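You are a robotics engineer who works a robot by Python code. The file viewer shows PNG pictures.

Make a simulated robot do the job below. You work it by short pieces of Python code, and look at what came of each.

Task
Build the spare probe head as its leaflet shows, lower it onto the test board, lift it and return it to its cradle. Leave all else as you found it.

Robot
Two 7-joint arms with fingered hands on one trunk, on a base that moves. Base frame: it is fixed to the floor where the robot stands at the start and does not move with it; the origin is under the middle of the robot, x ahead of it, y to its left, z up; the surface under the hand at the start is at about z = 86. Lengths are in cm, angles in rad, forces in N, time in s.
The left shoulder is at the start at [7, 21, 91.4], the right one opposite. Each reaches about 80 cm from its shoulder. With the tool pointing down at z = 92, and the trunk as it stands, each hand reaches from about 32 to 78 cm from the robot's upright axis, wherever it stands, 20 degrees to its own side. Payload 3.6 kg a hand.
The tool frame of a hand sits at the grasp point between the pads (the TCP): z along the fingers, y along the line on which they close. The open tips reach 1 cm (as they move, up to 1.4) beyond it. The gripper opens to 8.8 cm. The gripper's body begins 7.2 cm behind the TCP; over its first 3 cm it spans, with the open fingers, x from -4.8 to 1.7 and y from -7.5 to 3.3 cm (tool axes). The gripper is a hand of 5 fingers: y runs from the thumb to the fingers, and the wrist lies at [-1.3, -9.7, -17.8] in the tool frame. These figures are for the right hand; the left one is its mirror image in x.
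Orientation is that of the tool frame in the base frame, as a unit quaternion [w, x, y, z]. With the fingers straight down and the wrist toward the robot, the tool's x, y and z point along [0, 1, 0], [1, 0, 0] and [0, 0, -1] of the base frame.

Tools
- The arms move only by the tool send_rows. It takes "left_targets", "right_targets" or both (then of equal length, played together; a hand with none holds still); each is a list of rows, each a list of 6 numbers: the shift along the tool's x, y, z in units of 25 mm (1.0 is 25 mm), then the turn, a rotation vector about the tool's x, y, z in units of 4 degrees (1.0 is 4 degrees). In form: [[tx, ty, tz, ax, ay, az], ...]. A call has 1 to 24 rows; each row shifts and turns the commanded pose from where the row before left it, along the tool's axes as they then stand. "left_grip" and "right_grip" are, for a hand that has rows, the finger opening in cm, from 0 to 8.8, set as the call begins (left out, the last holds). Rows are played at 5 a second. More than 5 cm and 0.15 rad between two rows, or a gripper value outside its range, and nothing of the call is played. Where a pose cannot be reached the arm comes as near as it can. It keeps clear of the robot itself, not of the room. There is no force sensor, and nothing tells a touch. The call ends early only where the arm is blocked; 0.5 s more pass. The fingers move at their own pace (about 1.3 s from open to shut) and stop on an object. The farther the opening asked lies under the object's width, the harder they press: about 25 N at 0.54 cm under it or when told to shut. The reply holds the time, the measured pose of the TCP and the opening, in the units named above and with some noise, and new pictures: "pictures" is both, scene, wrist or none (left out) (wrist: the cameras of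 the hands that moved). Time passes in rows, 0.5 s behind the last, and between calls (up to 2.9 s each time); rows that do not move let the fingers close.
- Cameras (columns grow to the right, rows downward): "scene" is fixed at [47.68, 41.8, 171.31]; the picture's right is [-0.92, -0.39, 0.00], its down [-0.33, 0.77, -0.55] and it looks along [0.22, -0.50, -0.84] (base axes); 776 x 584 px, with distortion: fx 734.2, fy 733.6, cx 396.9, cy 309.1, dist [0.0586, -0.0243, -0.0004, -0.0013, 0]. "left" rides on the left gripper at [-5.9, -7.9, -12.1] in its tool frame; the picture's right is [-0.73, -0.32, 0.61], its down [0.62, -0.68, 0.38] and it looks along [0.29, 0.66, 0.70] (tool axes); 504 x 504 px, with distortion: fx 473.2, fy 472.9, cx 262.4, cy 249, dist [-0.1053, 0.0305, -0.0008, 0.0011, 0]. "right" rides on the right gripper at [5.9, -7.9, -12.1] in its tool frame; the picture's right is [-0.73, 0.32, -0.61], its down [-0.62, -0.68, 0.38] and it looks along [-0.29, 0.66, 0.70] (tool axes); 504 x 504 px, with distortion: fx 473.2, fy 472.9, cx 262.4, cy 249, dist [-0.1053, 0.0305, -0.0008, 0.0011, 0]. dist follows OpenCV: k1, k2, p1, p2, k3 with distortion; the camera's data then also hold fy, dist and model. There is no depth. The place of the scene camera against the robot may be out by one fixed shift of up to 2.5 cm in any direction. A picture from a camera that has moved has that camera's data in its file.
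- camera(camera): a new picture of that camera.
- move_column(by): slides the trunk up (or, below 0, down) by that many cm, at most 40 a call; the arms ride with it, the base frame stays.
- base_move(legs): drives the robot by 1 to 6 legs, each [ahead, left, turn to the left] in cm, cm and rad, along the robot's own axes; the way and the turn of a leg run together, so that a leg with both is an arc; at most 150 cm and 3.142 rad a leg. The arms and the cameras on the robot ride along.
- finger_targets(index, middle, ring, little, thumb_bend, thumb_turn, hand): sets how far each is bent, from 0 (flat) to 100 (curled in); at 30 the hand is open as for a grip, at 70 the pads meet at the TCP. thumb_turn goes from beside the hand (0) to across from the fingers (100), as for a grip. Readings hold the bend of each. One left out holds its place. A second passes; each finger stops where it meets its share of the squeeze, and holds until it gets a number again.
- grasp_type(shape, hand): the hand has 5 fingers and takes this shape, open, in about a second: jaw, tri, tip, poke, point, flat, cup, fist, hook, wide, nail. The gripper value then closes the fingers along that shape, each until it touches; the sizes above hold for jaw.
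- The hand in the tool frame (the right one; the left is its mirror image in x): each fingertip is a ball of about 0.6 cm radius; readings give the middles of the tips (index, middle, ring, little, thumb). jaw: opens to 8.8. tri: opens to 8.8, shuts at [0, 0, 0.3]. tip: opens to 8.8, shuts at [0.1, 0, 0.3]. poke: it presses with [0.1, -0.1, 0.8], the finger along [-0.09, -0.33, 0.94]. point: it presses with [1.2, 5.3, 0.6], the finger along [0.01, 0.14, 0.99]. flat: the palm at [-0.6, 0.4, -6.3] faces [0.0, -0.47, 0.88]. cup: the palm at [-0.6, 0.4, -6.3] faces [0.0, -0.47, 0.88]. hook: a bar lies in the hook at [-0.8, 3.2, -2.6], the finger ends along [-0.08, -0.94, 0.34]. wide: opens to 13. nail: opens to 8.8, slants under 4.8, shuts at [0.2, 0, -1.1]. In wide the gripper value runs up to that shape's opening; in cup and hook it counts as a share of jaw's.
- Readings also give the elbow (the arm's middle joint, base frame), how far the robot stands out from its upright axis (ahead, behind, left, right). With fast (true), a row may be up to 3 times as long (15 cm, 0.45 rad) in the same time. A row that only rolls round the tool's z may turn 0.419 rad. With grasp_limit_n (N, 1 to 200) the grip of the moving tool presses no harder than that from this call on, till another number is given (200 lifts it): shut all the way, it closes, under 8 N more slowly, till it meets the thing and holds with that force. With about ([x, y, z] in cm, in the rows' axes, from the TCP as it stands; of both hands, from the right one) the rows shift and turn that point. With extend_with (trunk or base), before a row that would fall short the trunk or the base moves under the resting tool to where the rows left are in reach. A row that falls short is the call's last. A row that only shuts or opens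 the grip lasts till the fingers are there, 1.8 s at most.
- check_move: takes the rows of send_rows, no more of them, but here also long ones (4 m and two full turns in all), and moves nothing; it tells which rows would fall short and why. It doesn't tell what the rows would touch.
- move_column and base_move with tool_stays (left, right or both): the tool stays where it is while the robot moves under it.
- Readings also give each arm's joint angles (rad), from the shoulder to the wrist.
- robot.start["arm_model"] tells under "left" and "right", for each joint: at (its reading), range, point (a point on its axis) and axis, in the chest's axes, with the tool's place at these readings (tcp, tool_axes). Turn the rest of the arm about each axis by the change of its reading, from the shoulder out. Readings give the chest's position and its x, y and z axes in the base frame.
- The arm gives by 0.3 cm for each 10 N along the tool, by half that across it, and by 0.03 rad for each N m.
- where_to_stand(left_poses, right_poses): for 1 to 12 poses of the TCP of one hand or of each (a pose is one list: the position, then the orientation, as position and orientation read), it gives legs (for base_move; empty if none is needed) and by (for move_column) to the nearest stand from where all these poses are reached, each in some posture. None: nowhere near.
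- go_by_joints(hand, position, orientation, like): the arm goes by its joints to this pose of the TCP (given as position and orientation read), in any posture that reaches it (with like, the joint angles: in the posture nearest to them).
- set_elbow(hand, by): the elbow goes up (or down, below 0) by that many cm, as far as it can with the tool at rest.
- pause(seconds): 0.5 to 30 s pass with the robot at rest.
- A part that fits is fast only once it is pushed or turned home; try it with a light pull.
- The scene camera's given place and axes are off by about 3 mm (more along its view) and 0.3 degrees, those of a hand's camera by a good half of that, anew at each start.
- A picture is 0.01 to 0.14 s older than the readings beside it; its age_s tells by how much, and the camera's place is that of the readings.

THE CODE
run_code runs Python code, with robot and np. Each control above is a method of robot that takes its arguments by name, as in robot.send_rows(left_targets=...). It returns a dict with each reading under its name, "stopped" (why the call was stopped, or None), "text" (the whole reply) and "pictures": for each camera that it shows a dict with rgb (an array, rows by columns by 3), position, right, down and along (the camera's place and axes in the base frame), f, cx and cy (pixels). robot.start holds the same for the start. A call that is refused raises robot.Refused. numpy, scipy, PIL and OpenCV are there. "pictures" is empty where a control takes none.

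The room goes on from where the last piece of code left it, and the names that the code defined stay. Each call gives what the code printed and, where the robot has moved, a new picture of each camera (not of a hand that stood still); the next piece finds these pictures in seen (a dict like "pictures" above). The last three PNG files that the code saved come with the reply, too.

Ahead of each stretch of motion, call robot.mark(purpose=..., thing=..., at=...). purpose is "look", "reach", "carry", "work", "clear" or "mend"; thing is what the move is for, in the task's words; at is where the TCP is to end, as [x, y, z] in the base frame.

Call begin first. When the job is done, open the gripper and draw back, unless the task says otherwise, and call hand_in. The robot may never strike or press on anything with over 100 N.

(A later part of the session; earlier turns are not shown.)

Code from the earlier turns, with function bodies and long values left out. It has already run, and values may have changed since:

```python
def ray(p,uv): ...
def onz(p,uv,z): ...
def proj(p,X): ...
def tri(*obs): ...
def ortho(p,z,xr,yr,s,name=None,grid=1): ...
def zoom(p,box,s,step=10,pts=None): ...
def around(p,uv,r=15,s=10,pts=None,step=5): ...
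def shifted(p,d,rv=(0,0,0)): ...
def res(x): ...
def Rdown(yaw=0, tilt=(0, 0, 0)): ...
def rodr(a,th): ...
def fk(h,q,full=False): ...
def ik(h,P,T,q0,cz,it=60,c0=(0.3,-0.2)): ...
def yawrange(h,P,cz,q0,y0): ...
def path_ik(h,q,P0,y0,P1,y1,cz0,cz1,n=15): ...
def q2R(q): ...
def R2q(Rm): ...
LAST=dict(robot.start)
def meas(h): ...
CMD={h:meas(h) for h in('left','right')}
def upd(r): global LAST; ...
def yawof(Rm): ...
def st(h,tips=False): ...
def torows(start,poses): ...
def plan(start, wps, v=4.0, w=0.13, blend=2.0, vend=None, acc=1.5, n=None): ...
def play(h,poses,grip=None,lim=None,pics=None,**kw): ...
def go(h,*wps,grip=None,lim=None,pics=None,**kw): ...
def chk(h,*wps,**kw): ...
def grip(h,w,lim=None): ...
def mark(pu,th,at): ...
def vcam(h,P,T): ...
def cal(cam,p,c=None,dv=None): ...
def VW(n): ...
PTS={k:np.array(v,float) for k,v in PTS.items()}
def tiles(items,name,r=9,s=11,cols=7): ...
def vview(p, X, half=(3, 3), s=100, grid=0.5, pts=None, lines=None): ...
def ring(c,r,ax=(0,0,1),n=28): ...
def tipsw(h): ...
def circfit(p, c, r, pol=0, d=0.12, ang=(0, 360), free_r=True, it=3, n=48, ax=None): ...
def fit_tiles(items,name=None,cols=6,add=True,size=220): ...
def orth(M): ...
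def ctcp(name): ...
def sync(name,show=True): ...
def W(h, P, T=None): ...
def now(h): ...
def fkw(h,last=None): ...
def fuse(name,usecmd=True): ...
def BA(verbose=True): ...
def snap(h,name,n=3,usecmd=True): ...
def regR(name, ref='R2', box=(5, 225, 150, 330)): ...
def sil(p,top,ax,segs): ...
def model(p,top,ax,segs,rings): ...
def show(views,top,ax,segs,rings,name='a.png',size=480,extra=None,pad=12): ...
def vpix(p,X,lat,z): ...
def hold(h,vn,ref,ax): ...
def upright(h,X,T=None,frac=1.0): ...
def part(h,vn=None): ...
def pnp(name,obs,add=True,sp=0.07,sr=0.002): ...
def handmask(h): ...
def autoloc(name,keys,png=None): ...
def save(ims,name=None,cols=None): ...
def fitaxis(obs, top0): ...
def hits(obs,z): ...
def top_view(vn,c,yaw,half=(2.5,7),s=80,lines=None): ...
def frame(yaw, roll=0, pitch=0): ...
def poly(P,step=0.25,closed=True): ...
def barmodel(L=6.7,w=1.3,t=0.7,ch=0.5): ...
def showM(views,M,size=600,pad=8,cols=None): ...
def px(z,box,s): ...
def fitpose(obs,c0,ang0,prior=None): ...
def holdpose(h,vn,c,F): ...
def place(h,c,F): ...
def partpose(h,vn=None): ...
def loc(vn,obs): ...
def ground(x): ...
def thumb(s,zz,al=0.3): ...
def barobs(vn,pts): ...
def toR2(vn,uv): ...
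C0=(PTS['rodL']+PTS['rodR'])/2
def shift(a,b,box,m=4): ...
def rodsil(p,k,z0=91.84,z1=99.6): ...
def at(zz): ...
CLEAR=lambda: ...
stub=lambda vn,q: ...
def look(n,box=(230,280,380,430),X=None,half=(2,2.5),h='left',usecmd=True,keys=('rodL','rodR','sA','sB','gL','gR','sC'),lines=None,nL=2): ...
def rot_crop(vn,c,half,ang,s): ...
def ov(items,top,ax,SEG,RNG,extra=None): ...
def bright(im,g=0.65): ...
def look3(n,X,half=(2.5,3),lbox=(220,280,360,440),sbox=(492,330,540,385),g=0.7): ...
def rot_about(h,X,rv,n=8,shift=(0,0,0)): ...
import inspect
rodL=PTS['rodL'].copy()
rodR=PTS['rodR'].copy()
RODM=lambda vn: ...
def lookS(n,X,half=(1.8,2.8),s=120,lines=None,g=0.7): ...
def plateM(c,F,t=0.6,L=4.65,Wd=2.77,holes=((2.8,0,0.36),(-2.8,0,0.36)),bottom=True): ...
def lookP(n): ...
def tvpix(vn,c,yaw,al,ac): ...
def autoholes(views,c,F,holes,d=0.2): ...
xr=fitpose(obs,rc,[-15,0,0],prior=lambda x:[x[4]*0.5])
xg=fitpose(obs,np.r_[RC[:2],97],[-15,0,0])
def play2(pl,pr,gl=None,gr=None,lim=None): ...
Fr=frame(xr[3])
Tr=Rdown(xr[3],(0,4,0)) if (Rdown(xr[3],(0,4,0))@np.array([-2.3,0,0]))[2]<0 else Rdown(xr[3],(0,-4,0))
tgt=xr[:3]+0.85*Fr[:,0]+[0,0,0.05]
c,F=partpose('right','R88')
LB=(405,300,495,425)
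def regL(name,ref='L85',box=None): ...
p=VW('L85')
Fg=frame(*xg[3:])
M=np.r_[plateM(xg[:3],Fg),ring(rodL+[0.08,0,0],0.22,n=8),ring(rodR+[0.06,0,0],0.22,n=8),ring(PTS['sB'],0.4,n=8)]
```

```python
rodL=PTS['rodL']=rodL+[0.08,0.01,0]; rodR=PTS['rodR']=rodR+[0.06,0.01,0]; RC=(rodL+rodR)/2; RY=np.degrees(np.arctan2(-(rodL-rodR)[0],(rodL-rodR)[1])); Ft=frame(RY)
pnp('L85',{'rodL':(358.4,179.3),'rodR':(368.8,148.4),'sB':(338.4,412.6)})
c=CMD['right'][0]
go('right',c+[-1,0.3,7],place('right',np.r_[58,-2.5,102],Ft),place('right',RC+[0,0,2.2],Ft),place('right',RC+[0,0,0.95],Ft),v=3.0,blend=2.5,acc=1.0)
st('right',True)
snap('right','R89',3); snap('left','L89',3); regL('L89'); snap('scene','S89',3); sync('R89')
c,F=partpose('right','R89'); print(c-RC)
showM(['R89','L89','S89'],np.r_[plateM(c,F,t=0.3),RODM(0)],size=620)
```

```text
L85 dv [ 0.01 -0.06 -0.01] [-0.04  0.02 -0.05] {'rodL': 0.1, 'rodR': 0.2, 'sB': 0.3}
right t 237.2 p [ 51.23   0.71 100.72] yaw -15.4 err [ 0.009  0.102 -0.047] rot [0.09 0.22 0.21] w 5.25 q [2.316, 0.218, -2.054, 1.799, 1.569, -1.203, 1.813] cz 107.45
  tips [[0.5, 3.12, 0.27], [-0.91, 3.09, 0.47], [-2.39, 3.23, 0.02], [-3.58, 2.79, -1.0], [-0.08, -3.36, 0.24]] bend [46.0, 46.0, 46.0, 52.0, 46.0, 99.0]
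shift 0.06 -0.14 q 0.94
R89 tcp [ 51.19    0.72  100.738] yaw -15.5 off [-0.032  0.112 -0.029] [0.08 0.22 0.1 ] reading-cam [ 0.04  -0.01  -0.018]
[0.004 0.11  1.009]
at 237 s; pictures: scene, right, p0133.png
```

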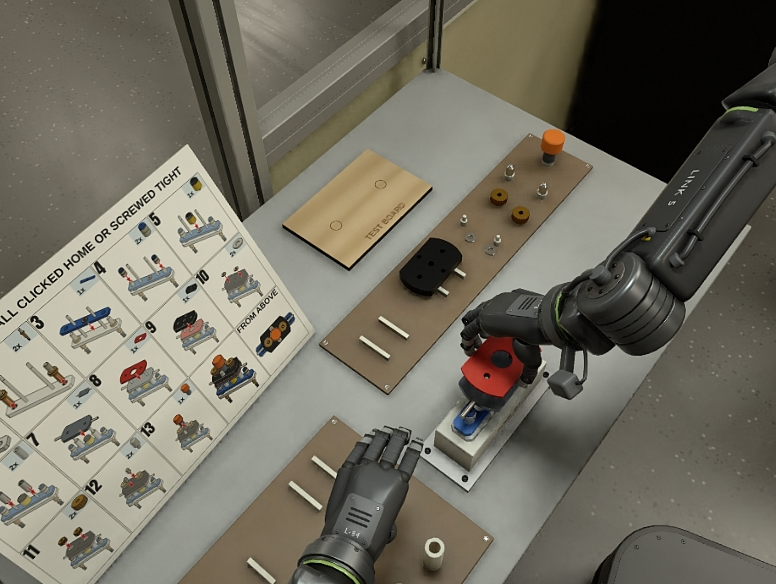

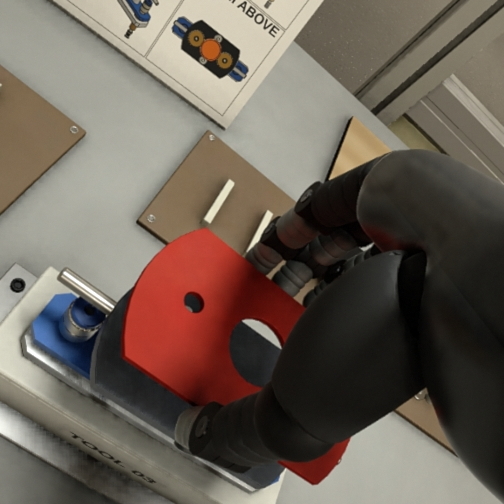

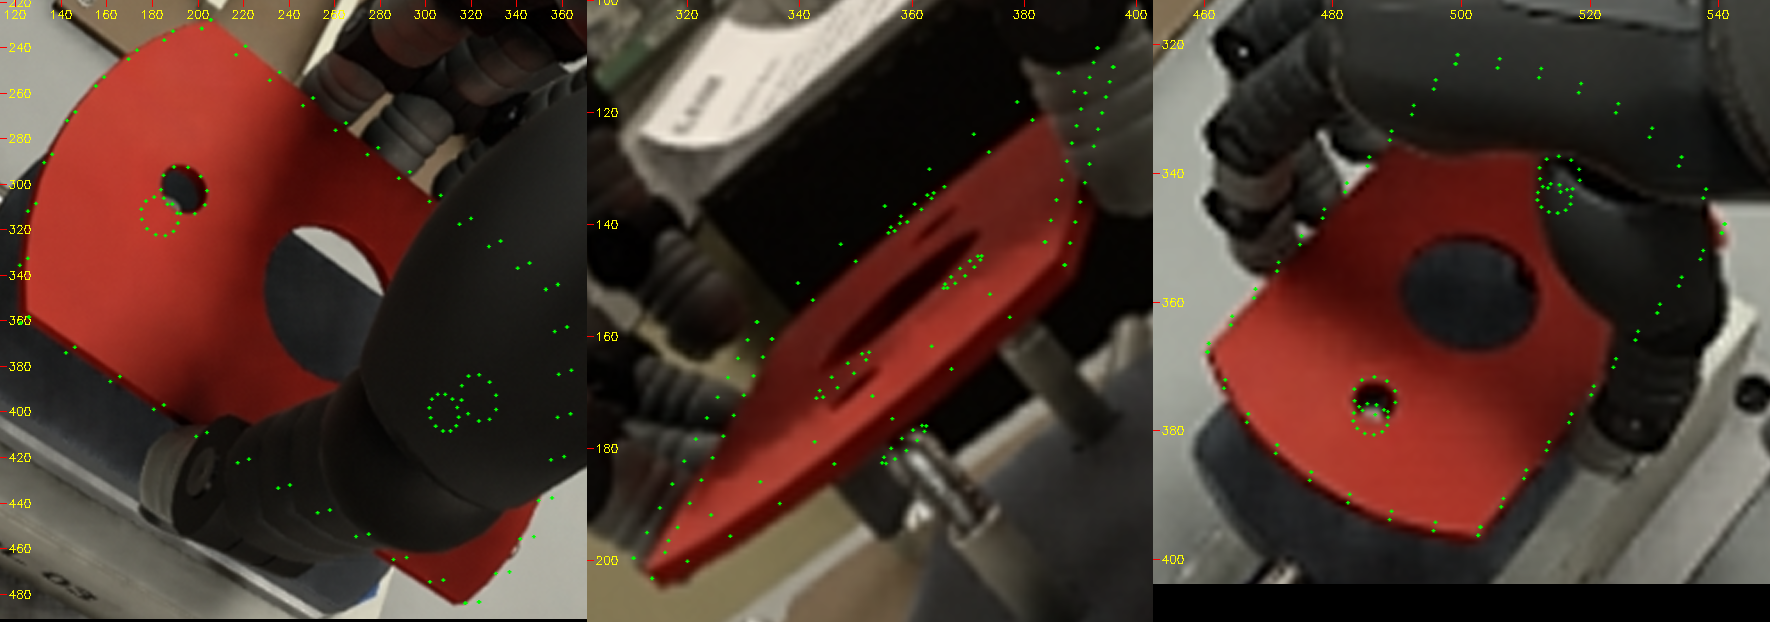

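```python
save([bright(zoom(VW('L89'),(305,105,405,215),8,10),0.6),bright(zoom(VW('R89'),(110,220,370,495),3.2,20),0.7)])
save([bright(vview(VW('L89'),rodL+[0,0,0.3],(3.5,2.2),140,0.5,lines=[ring(rodL,0.22,n=8),ring(rodR,0.22,n=8)]),0.6),bright(zoom(VW('S89'),(455,335,545,405),9,5),0.6)])
```

```text
at 237 s; pictures: p0134.png, p0135.png
```

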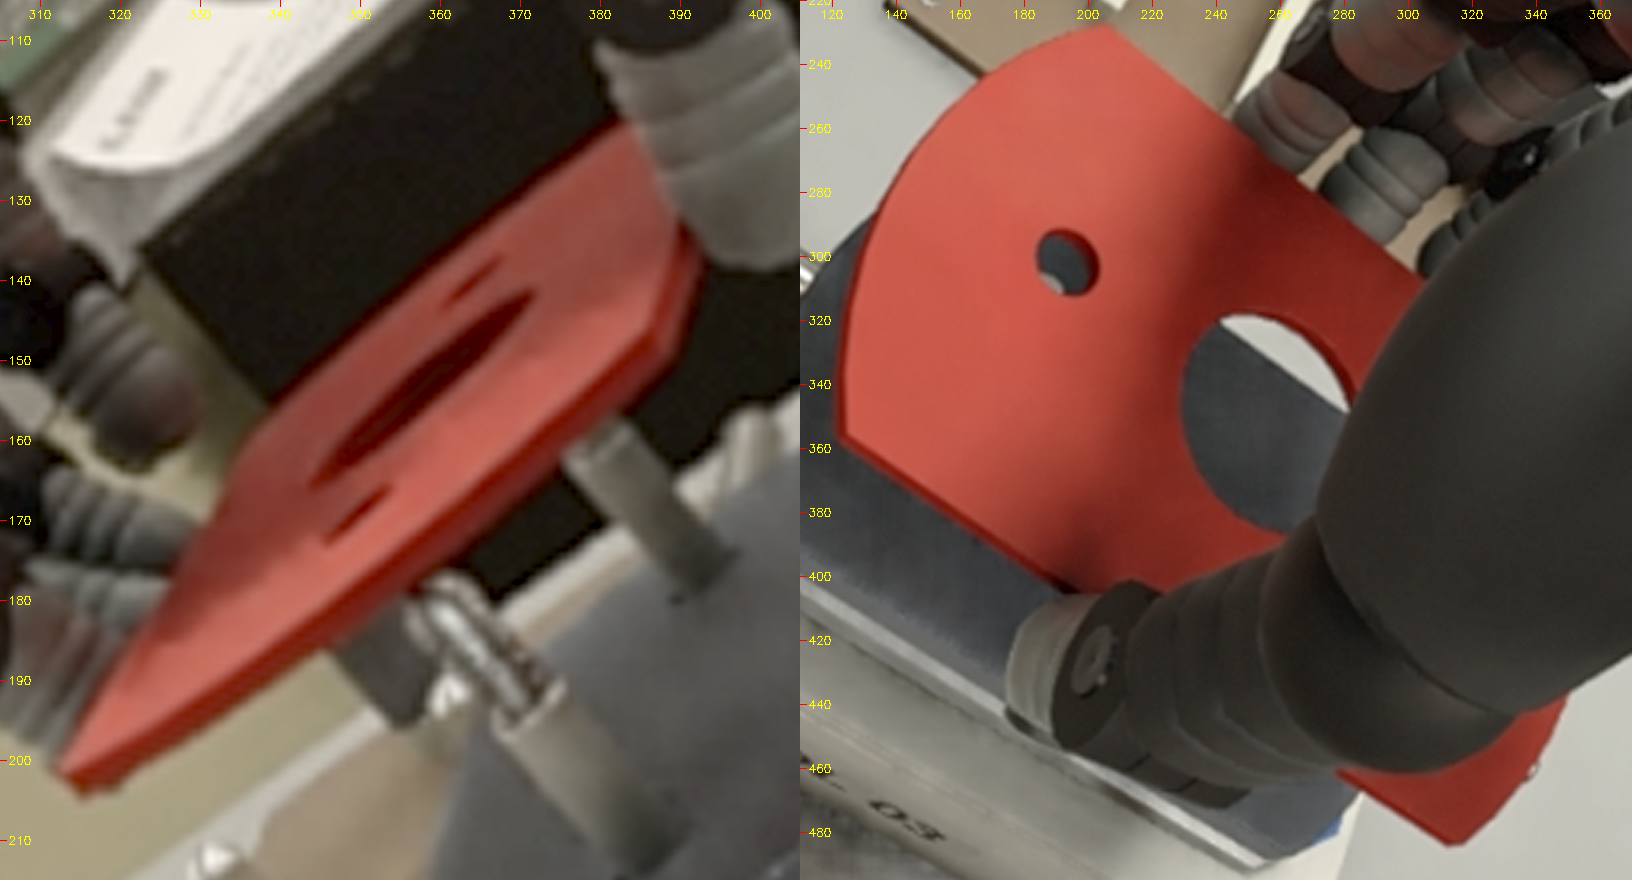

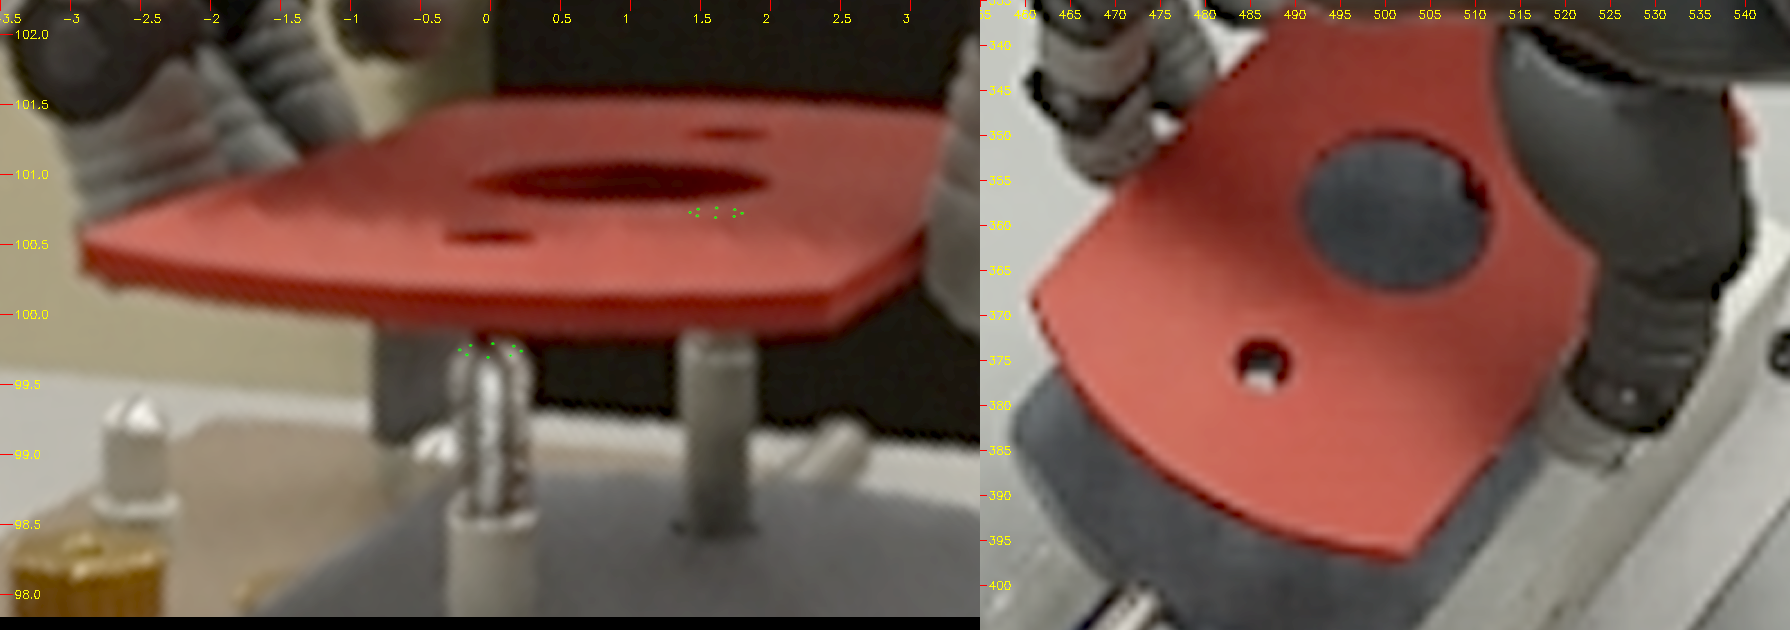

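```python
obs=[('L89',(2.8,0,0),(349.5,169.6)),('L89',(-2.8,0,0),(363.8,140.3)),('L89',(0,0,0),(357.8,153.8)),('L89',(3.74,2.76,0),(312.3,201)),('L89',(3.74,-2.76,0),(386,146)),
('R89',(2.8,0,0),(193.7,301.7)),('R89',(3.74,2.76,0),(207,227.7)),('R89',(3.74,-2.76,0),(124.5,356)),('R89',(-3.74,-2.76,0),(316,482)),
('S89',(2.8,0,0),(486.4,375.5)),('S89',(0,0,0),(501,358.4)),('S89',(3.74,2.76,0),(460.8,367.3)),('S89',(3.74,-2.76,0),(502.8,396.3))]
x=fitpose(obs,c,[-15,0,0]); F=frame(*x[3:]); print('holes',x[:3]+2.8*F[:,0]-rodL,x[:3]-2.8*F[:,0]-rodR)
p=VW('R89'); save([bright(zoom(p,(50,240,240,430),4.5,20,pts=proj(p,np.r_[plateM(np.r_[RC[:2],97.02],Ft),ring(rodL,0.2,n=12)])),0.7),bright(zoom(p,(175,285,210,320),20,5,pts=proj(p,np.r_[ring(rodL,0.19,n=16)])),0.7)])
```

```text
pose [ 51.01  -0.03 100.53 -16.21  -0.46   1.56] res [-1.1 -0.3 -1.2  0.7 -1.7  0.3 -1.6 -0.1 -1.7  0.4 -0.8  1.1 -1.   0.6 -0.1  0.6 -0.2  1.9 -0.5 -0.8 -0.4 -0.7 -0.5 -1.2 -0.9 -1. ]
holes [0.057 0.071 0.863] [-0.002  0.101  0.706]
at 237 s; pictures: p0136.png
```

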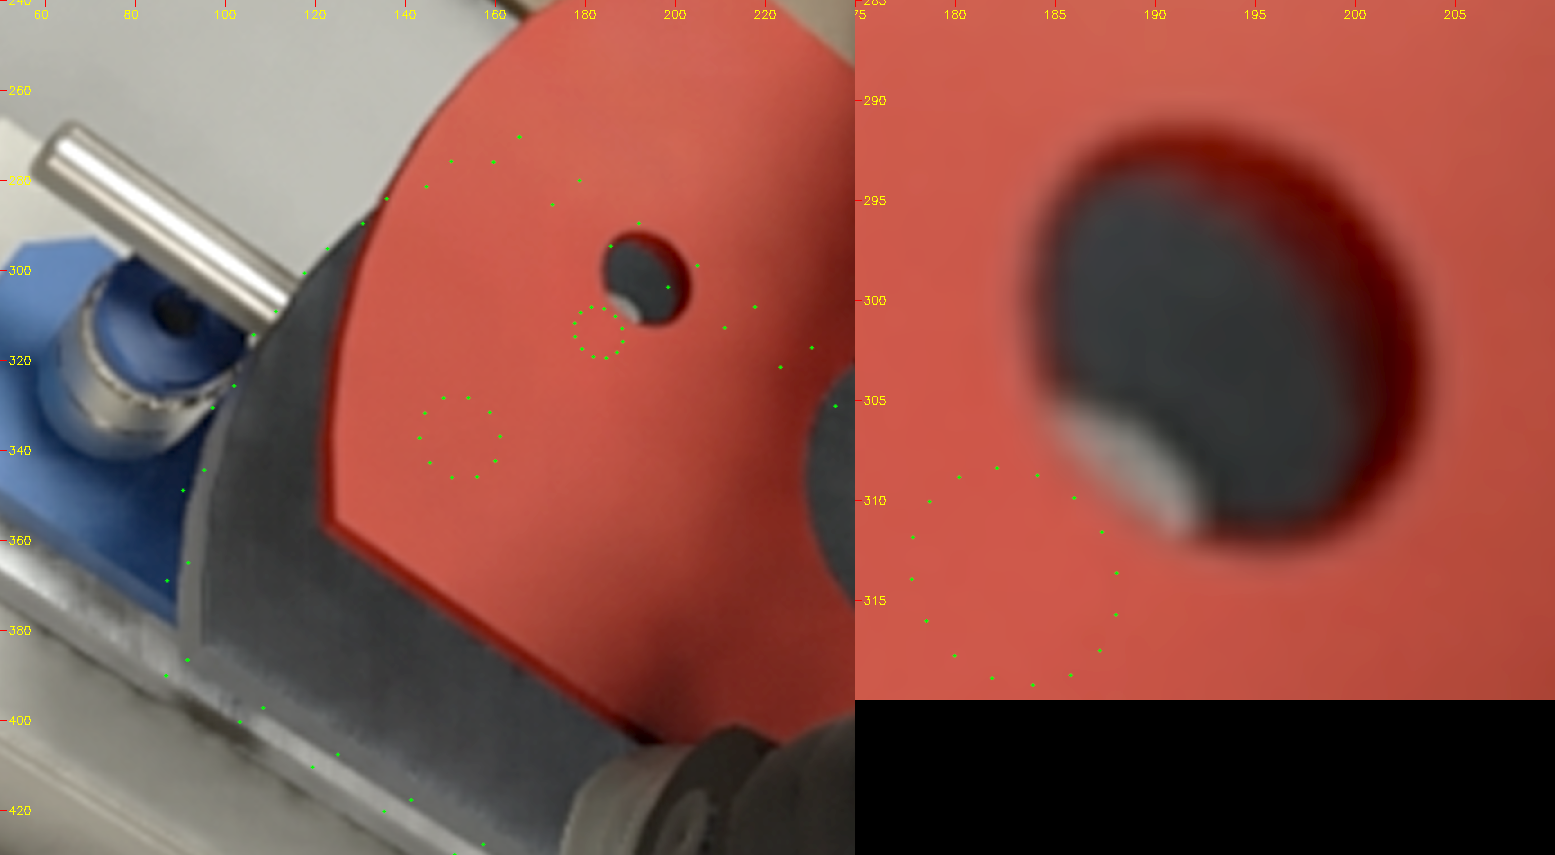

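```python
PTS['gC']=np.r_[RC[:2],97.02]+Ft@[3.74,-2.76,0]; PTS['gP']=np.r_[RC[:2],97.02]+Ft@[6.95,0,-0.3]
p=VW('R89'); o={}
for k in('sA','sB','sC'):
    cc,r=circfit(p,PTS[k],0.29,pol=-1,d=0.25); o[k]=proj(p,cc); print(k,r,cc-PTS[k])
o['gC']=(94.3,384); o['gP']=(61.8,272); o['rodL']=(185.8,311.3)
pnp('R89',o); sync('R89')
x=fitpose(obs,c,[-15,0,0]); F=frame(*x[3:]); print('holes',x[:3]+2.8*F[:,0]-rodL,x[:3]-2.8*F[:,0]-rodR)
```

```text
sA 0.20393861970866775 [0.036 0.004 0.   ]
sB 0.29988524221373847 [ 0.146 -0.059  0.   ]
sC 0.2963191188111703 [ 0.194 -0.046  0.   ]
R89 dv [-0.1   0.08 -0.05] [ 0.01 -0.04  0.07] {'sA': 1.2, 'sB': 0.1, 'sC': 0.3, 'gC': 0.5, 'gP': 2.8, 'rodL': 0.0}
R89 tcp [ 51.091   0.782 100.692] yaw -15.4 off [-0.131  0.174 -0.075] [-0.    0.24  0.13] reading-cam [ 0.139 -0.072  0.028]
pose [ 50.94   0.02 100.5  -16.12  -0.66   1.47] res [ 0.4 -0.4 -0.2  0.5 -0.5  0.1 -0.4 -0.2  0.1  0.4 -0.3  0.3 -0.6 -0.2  0.5 -0.2  0.2  0.8 -0.1  0.   0.   0.1 -0.1 -0.3 -0.5 -0.1]
holes [-0.014  0.126  0.823] [-0.065  0.154  0.674]
at 237 s; pictures: none, as the robot has not moved
```

```python
holdpose('right','R89',x[:3],F)
go('right',place('right',RC+[0,0,0.48],Ft),v=0.3,w=0.02); st('right')
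def lookQ(n,zc=None,rbox=(150,260,240,350)):
    snap('right',f'R{n}',2); snap('left',f'L{n}',3); regL(f'L{n}'); snap('scene',f'S{n}',3); sync(f'R{n}')
    c,F=partpose('right',f'R{n}'); print('part',c-RC); z=c[2] if zc is None else zc
    save([bright(vview(VW(f'L{n}'),np.r_[rodL[:2],z-0.3],(3.2,2.2),140,0.5),0.6),bright(zoom(VW(f'R{n}'),rbox,616/(rbox[3]-rbox[1]),20),0.7),bright(vview(VW(f'S{n}'),np.r_[rodL[:2],z-1],(1.7,3.8),80,0.5),0.6)])
lookQ(90)
```

```text
in hand [-0.786  0.059  0.14 ] [-0.993 -2.566  0.64 ]
right t 237.9 p [ 51.11   0.57 100.46] yaw -14.9 err [-0.146  0.096 -0.019] rot [0.31 0.13 0.13] w 5.25 q [2.309, 0.215, -2.056, 1.791, 1.578, -1.21, 1.789] cz 107.45
shift 0.07 -0.12 q 0.94
R90 tcp [ 51.134   0.502 100.414] yaw -14.9 off [-0.123  0.028 -0.065] [0.17 0.08 0.07] reading-cam [-0.024  0.068  0.046]
part [ 0.008 -0.146  0.487]
at 238 s; pictures: scene, p0137.png
```

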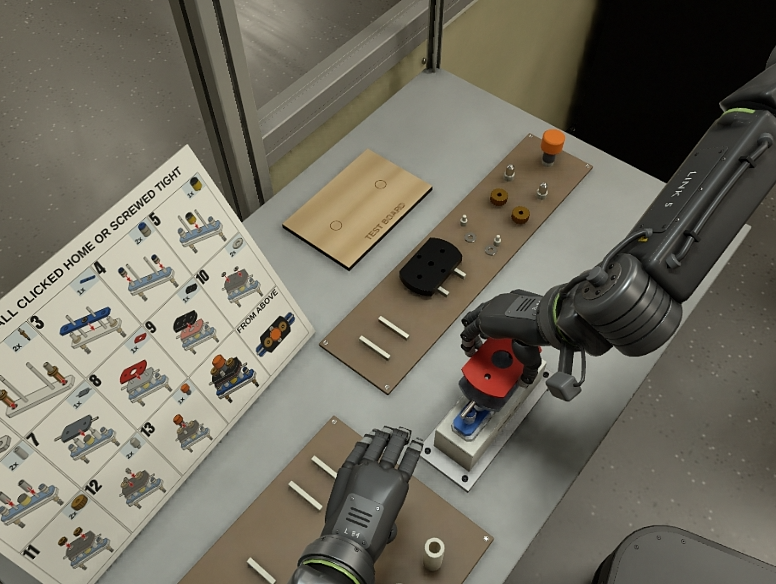

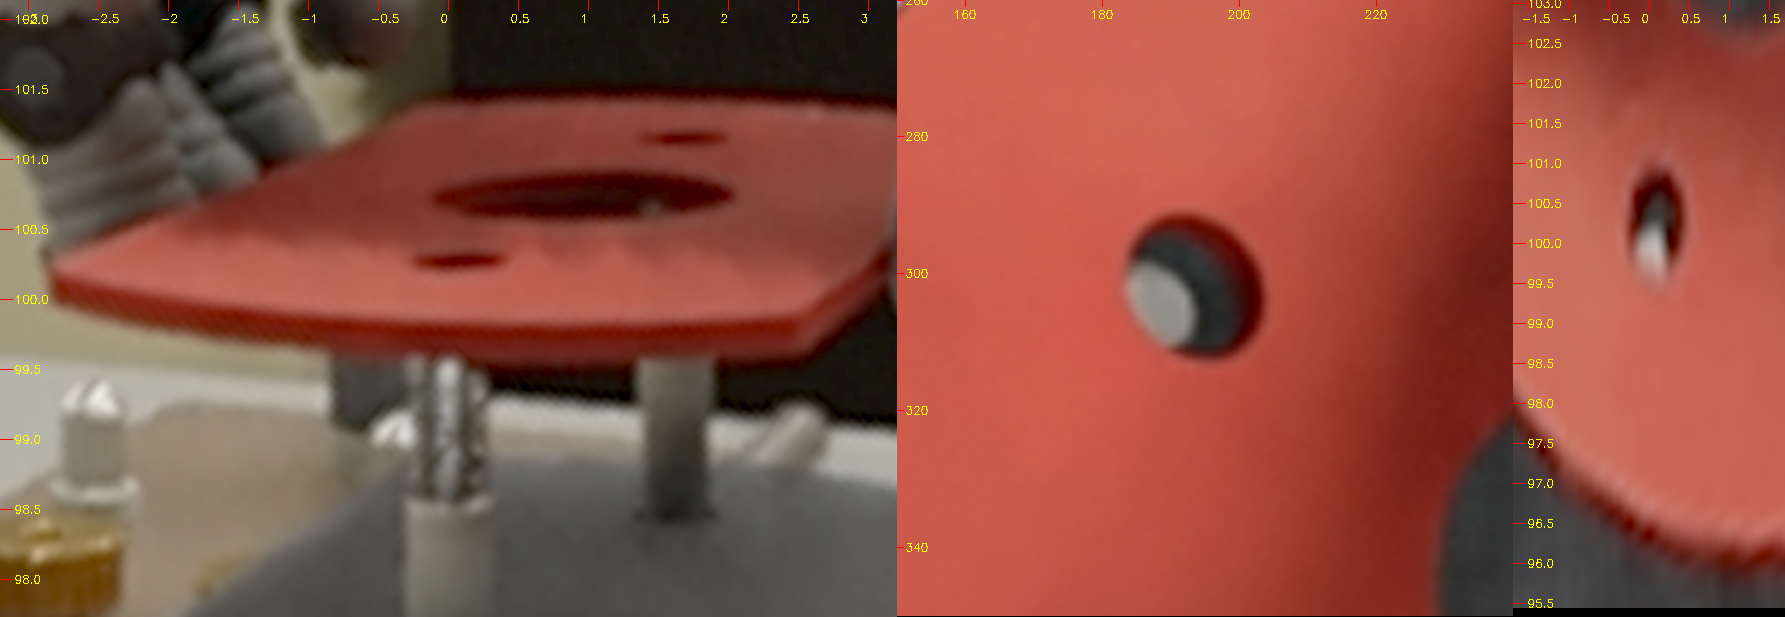

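```python
p=VW('R90'); d=onz(p,(188.2,304.6),99.75)-onz(p,(193.7,301.9),100.26); print(d)
d=np.array([(d[0]+0.06)/2,d[1],0]); print(d)
c,T=CMD['right']
play('right',[(c+d+[0,0,-0.05],T),(c+d+[0,0,-0.2],T),(c+d+[0,0,-0.5],T),(c+d+[0,0,-0.9],T)])
st('right'); lookQ(91)
```

```text
[ 0.1   -0.038 -0.51 ]
[ 0.08  -0.038  0.   ]
right t 239.3 p [51.2   0.41 99.57] yaw -14.9 err [-0.136 -0.026 -0.009] rot [0.31 0.13 0.13] w 5.22 q [2.295, 0.216, -2.066, 1.803, 1.555, -1.199, 1.806] cz 107.45
shift 0.01 -0.04 q 0.95
R91 tcp [51.227  0.404 99.538] yaw -14.9 off [-0.109 -0.032 -0.041] [0.17 0.07 0.06] reading-cam [-0.027  0.006  0.032]
part [ 0.101 -0.243 -0.389]
at 239 s; pictures: scene, right, p0138.png
```

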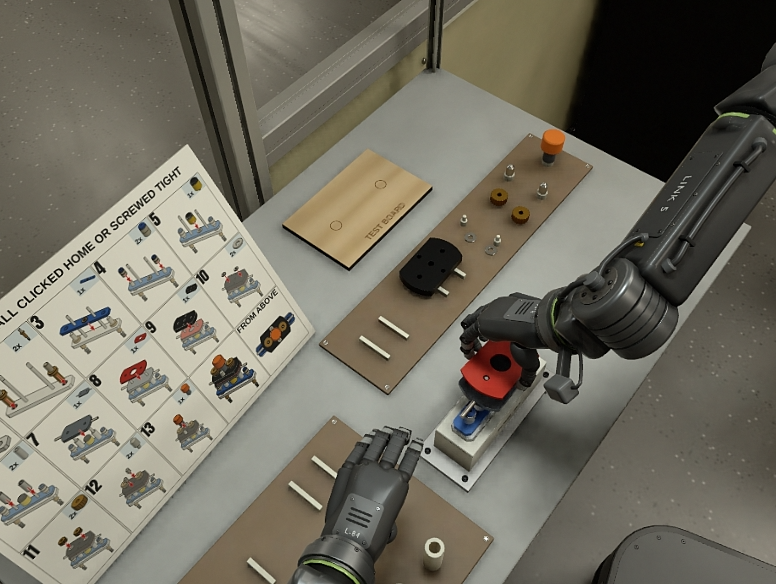

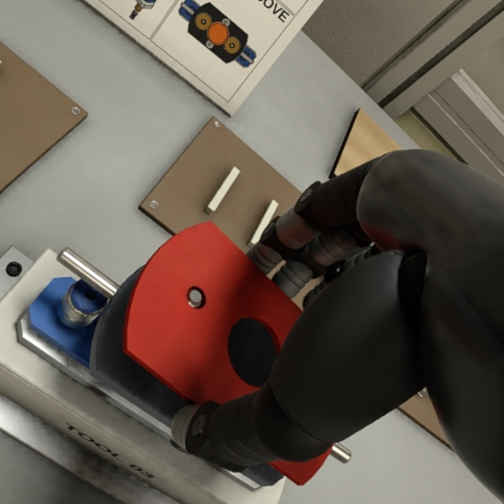

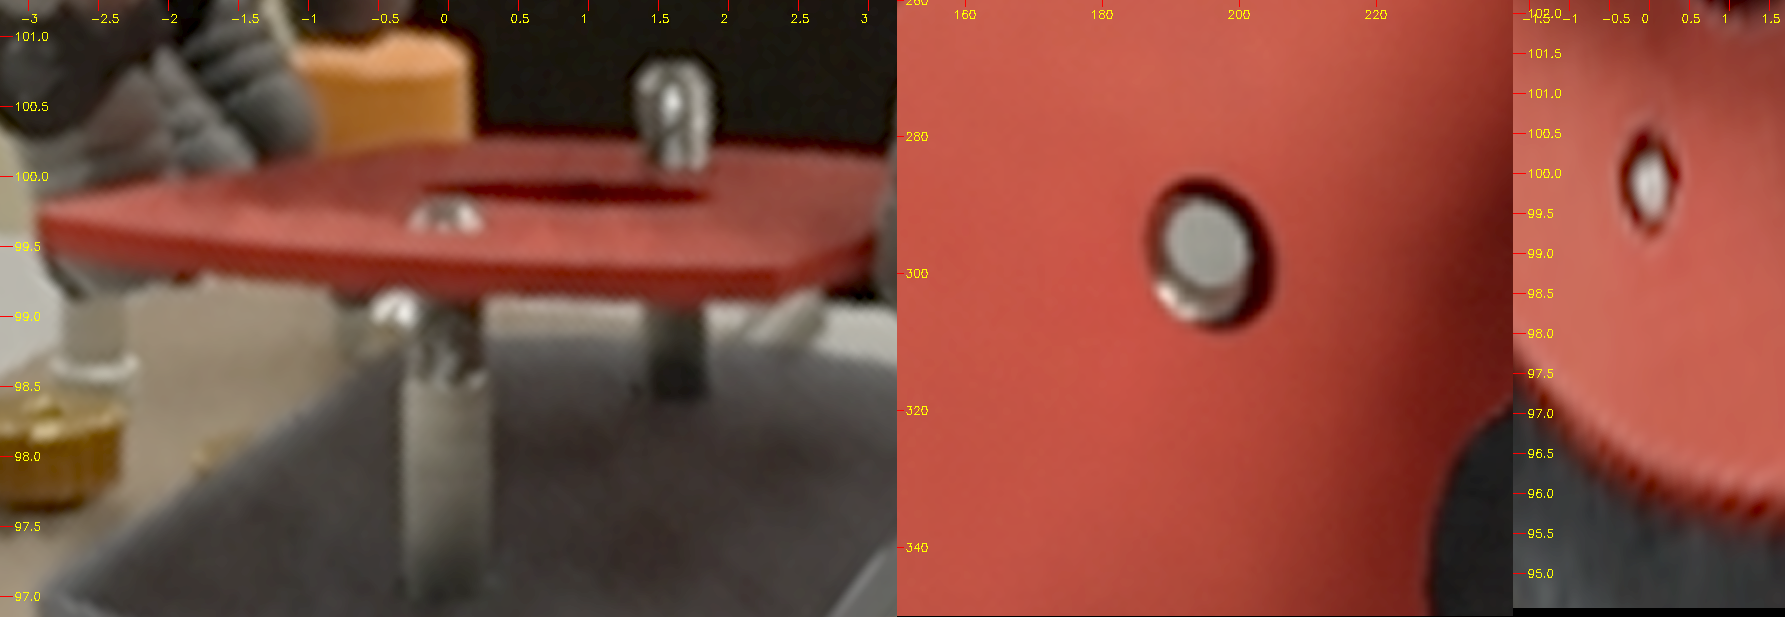

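```python
Vx=Ft[:,1]; c=np.r_[RC[:2],99.3]
# rotation about the across axis that lowers the left end
s=-1 if np.cross(Vx,Ft[:,0])[2]>0 else 1
play('right',rot_about('right',c,s*4.5*Vx,n=6,shift=(-0.02,0.06,-1.6))); st('right'); lookQ(92,zc=98)
```

```text
right t 241.1 p [51.42  0.61 97.81] yaw -14.8 err [ 0.099  0.098 -0.124] rot [-0.02  0.11  0.25] w 5.14 q [2.267, 0.157, -2.082, 1.758, 1.566, -1.243, 1.773] cz 107.45
shift 0.15 0.07 q 0.94
R92 tcp [51.271  0.574 97.865] yaw -15.0 off [-0.05   0.061 -0.069] [-0.03  0.16  0.08] reading-cam [ 0.149  0.036 -0.055]
part [ 0.142 -0.085 -1.998]
at 241 s; pictures: scene, right, p0139.png
```

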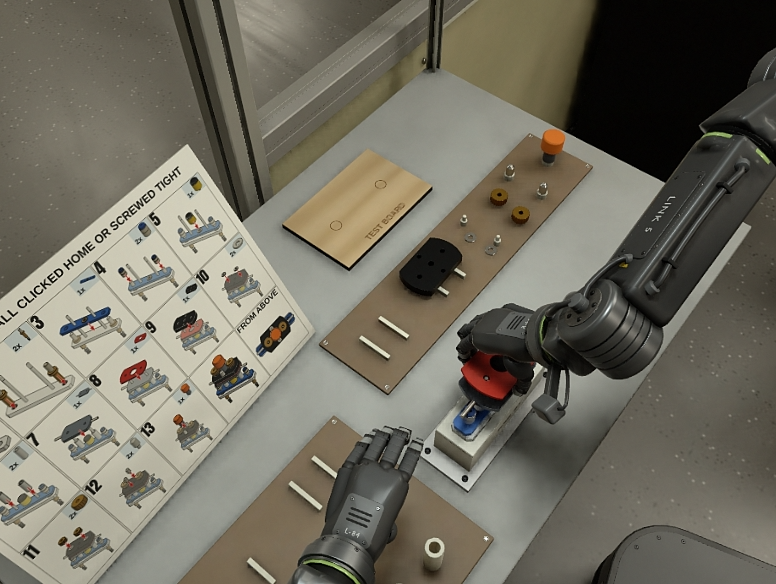

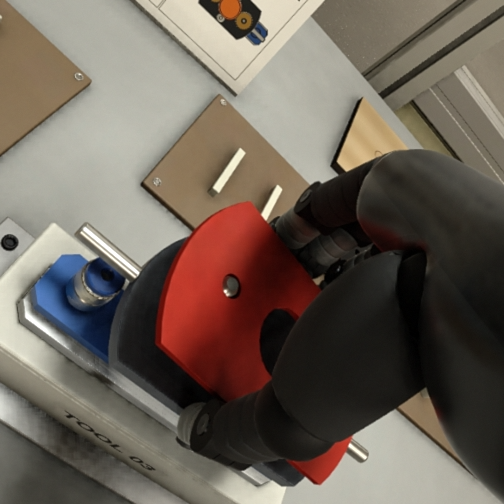

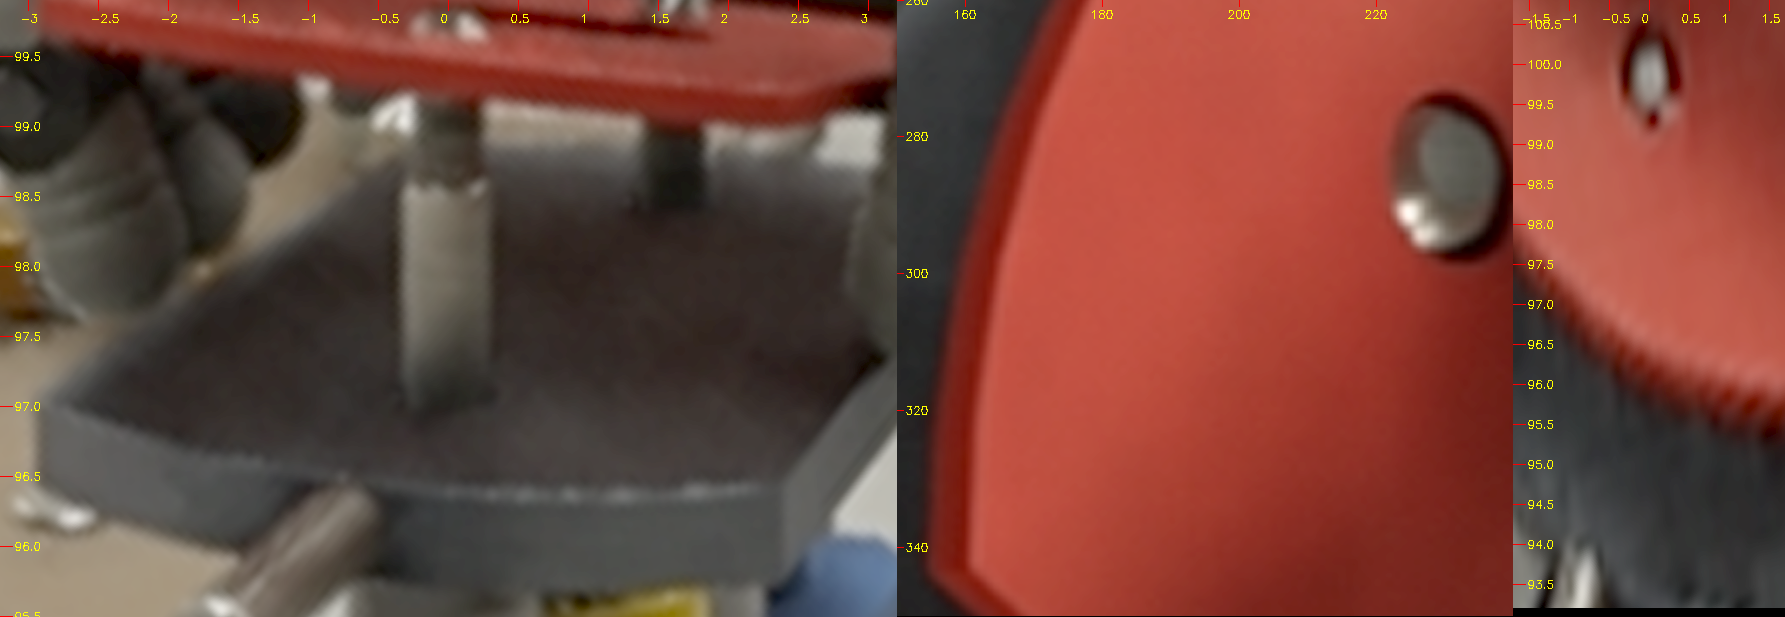

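```python
mark('mend','red plate',CMD['right'][0])
grip('right',7.6); st('right'); lookQ(93,zc=98.8,rbox=(150,220,300,370))
```

```text
right t 241.9 p [51.46  0.59 97.83] yaw -15.0 err [ 0.139  0.078 -0.104] rot [0.   0.27 0.09] w 7.62 q [2.265, 0.157, -2.082, 1.754, 1.571, -1.244, 1.766] cz 107.45
shift 0.11 -0.02 q 0.94
R93 tcp [51.39   0.564 97.889] yaw -15.0 off [ 0.069  0.051 -0.045] [-0.01  0.26  0.04] reading-cam [ 0.07   0.026 -0.059]
part [ 0.26  -0.095 -1.973]
at 242 s; pictures: scene, right, p0140.png
```

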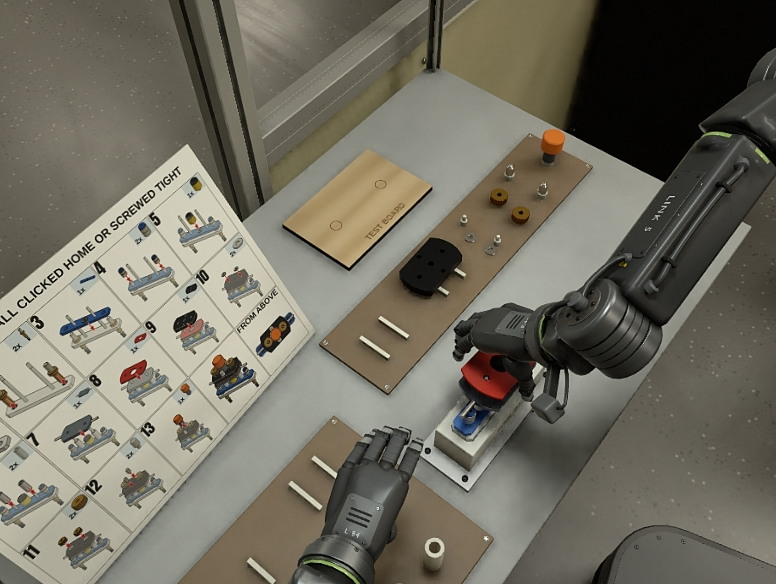

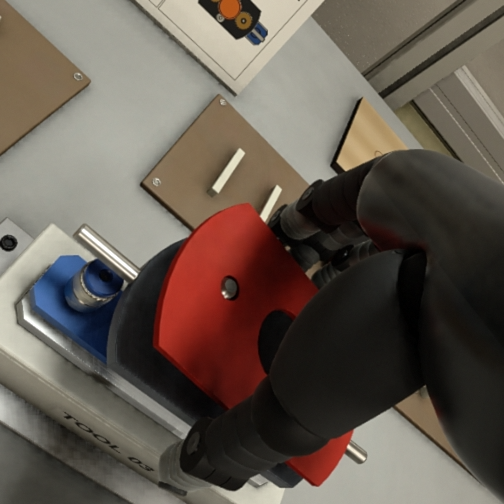

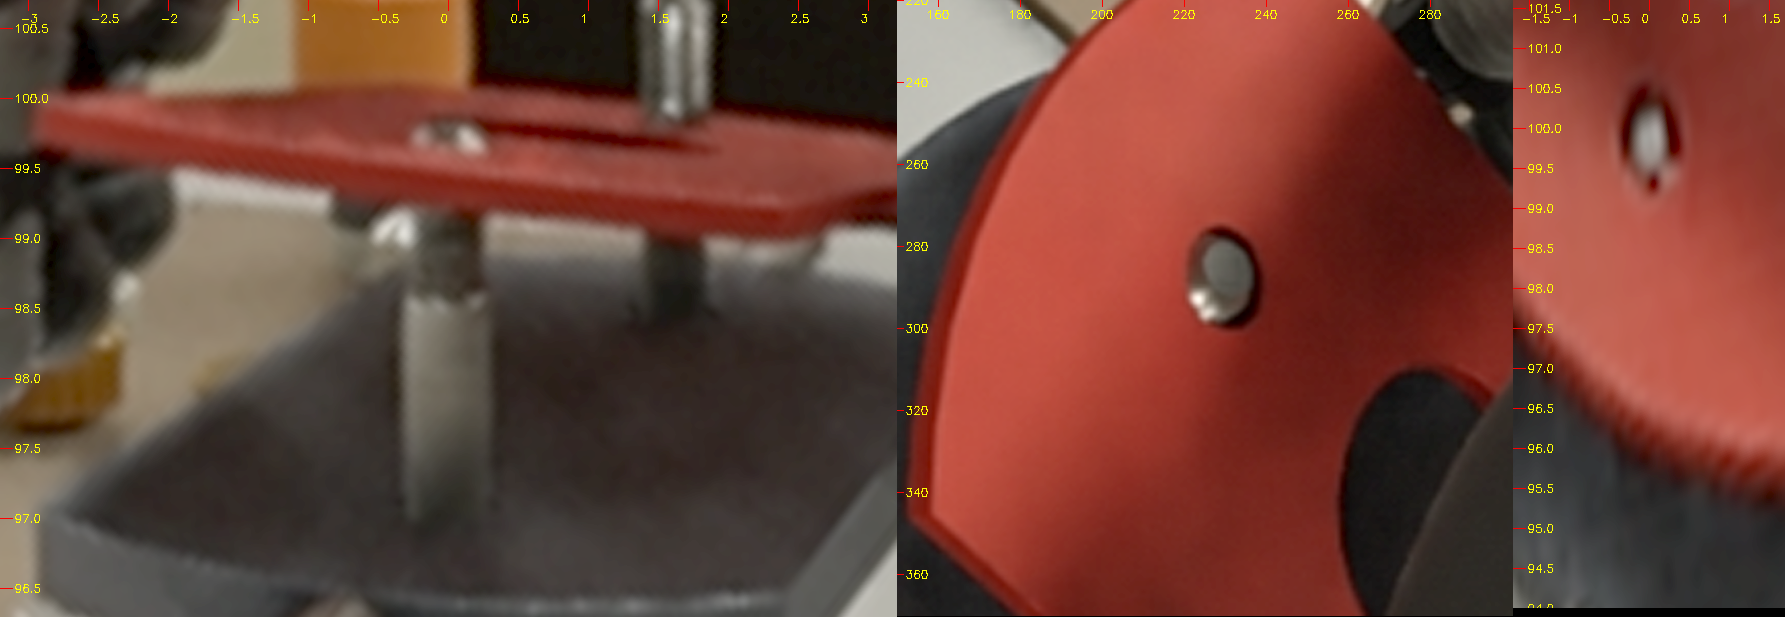

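```python
th=np.array(LAST['right_fingertips'][4]); print(th)
T=now('right')[1]; X=np.r_[RC[:2],100.34]+4.0*Ft[:,0]; P=X-T@th
mark('mend','red plate',P+[0,0,-0.9])
c=CMD['right'][0]
go('right',c+[0,0,3.6],W('right',P+[0,0,1.0]),W('right',P+[0,0,0.25]),v=2.0,blend=1.0); st('right')
lookQ(94,zc=99.5,rbox=(60,330,260,500))
```

```text
[-0.03 -4.44  0.19]
right t 243.8 p [ 56.38   2.47 100.64] yaw -15.0 err [ 0.098 -0.097 -0.103] rot [0.   0.27 0.09] w 7.62 q [2.213, 0.072, -2.054, 1.463, 1.627, -1.272, 1.566] cz 107.46
shift 0.29 0.12 q 0.9
R94 tcp [ 56.277   2.507 100.688] yaw -15.0 off [-0.004 -0.06  -0.055] [-0.06  0.25  0.07] reading-cam [ 0.103 -0.037 -0.048]
part [5.148 1.848 0.826]
at 244 s; pictures: scene, right, p0141.png
```

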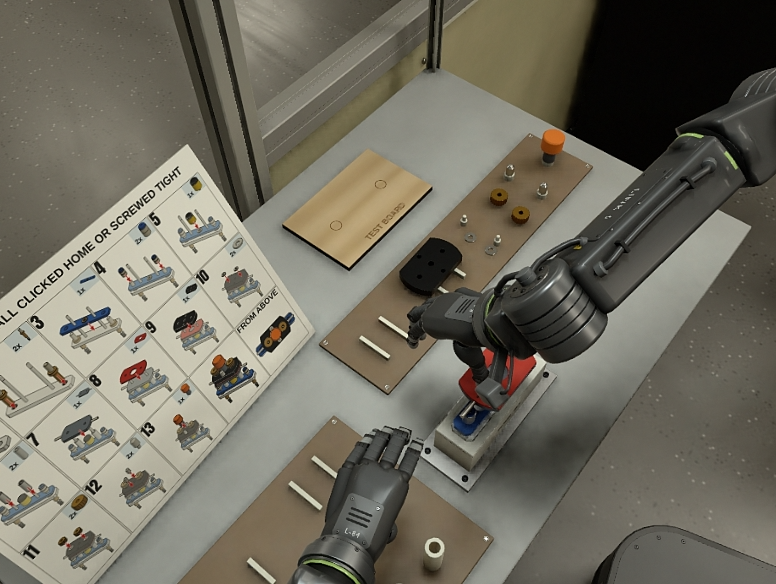

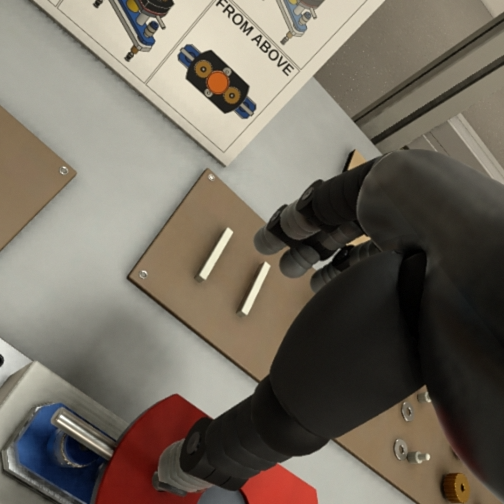

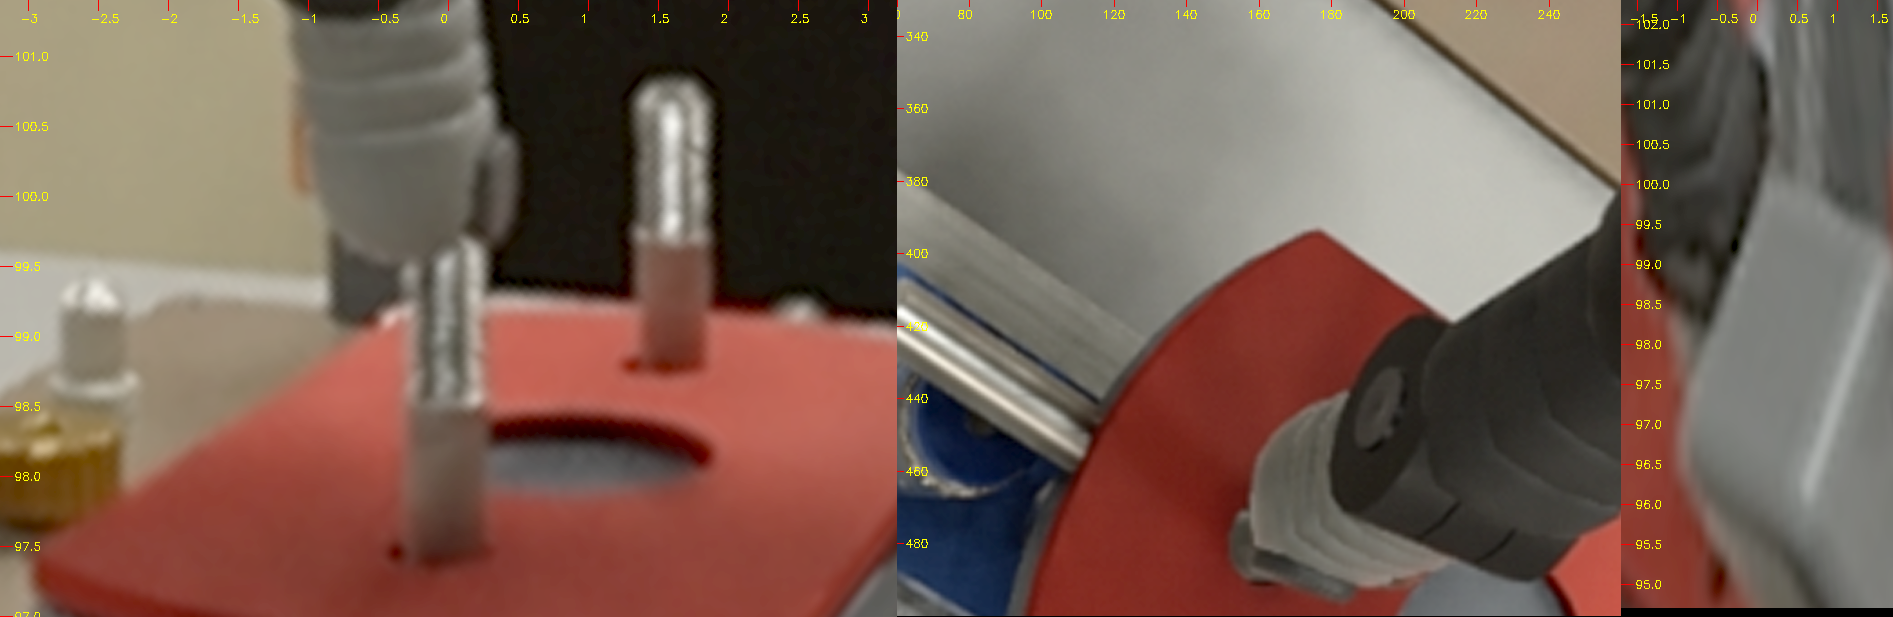

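```python
save([bright(vview(VW('L94'),np.r_[RC[:2],96.5],(4.6,4),110,0.5),0.6),bright(zoom(VW('L94'),(335,135,455,265),6.7,10,pts=proj(VW('L94'),plateM(np.r_[RC[:2],97.3],Ft,bottom=False))),0.6)])
```

```text
at 244 s; pictures: p0142.png
```

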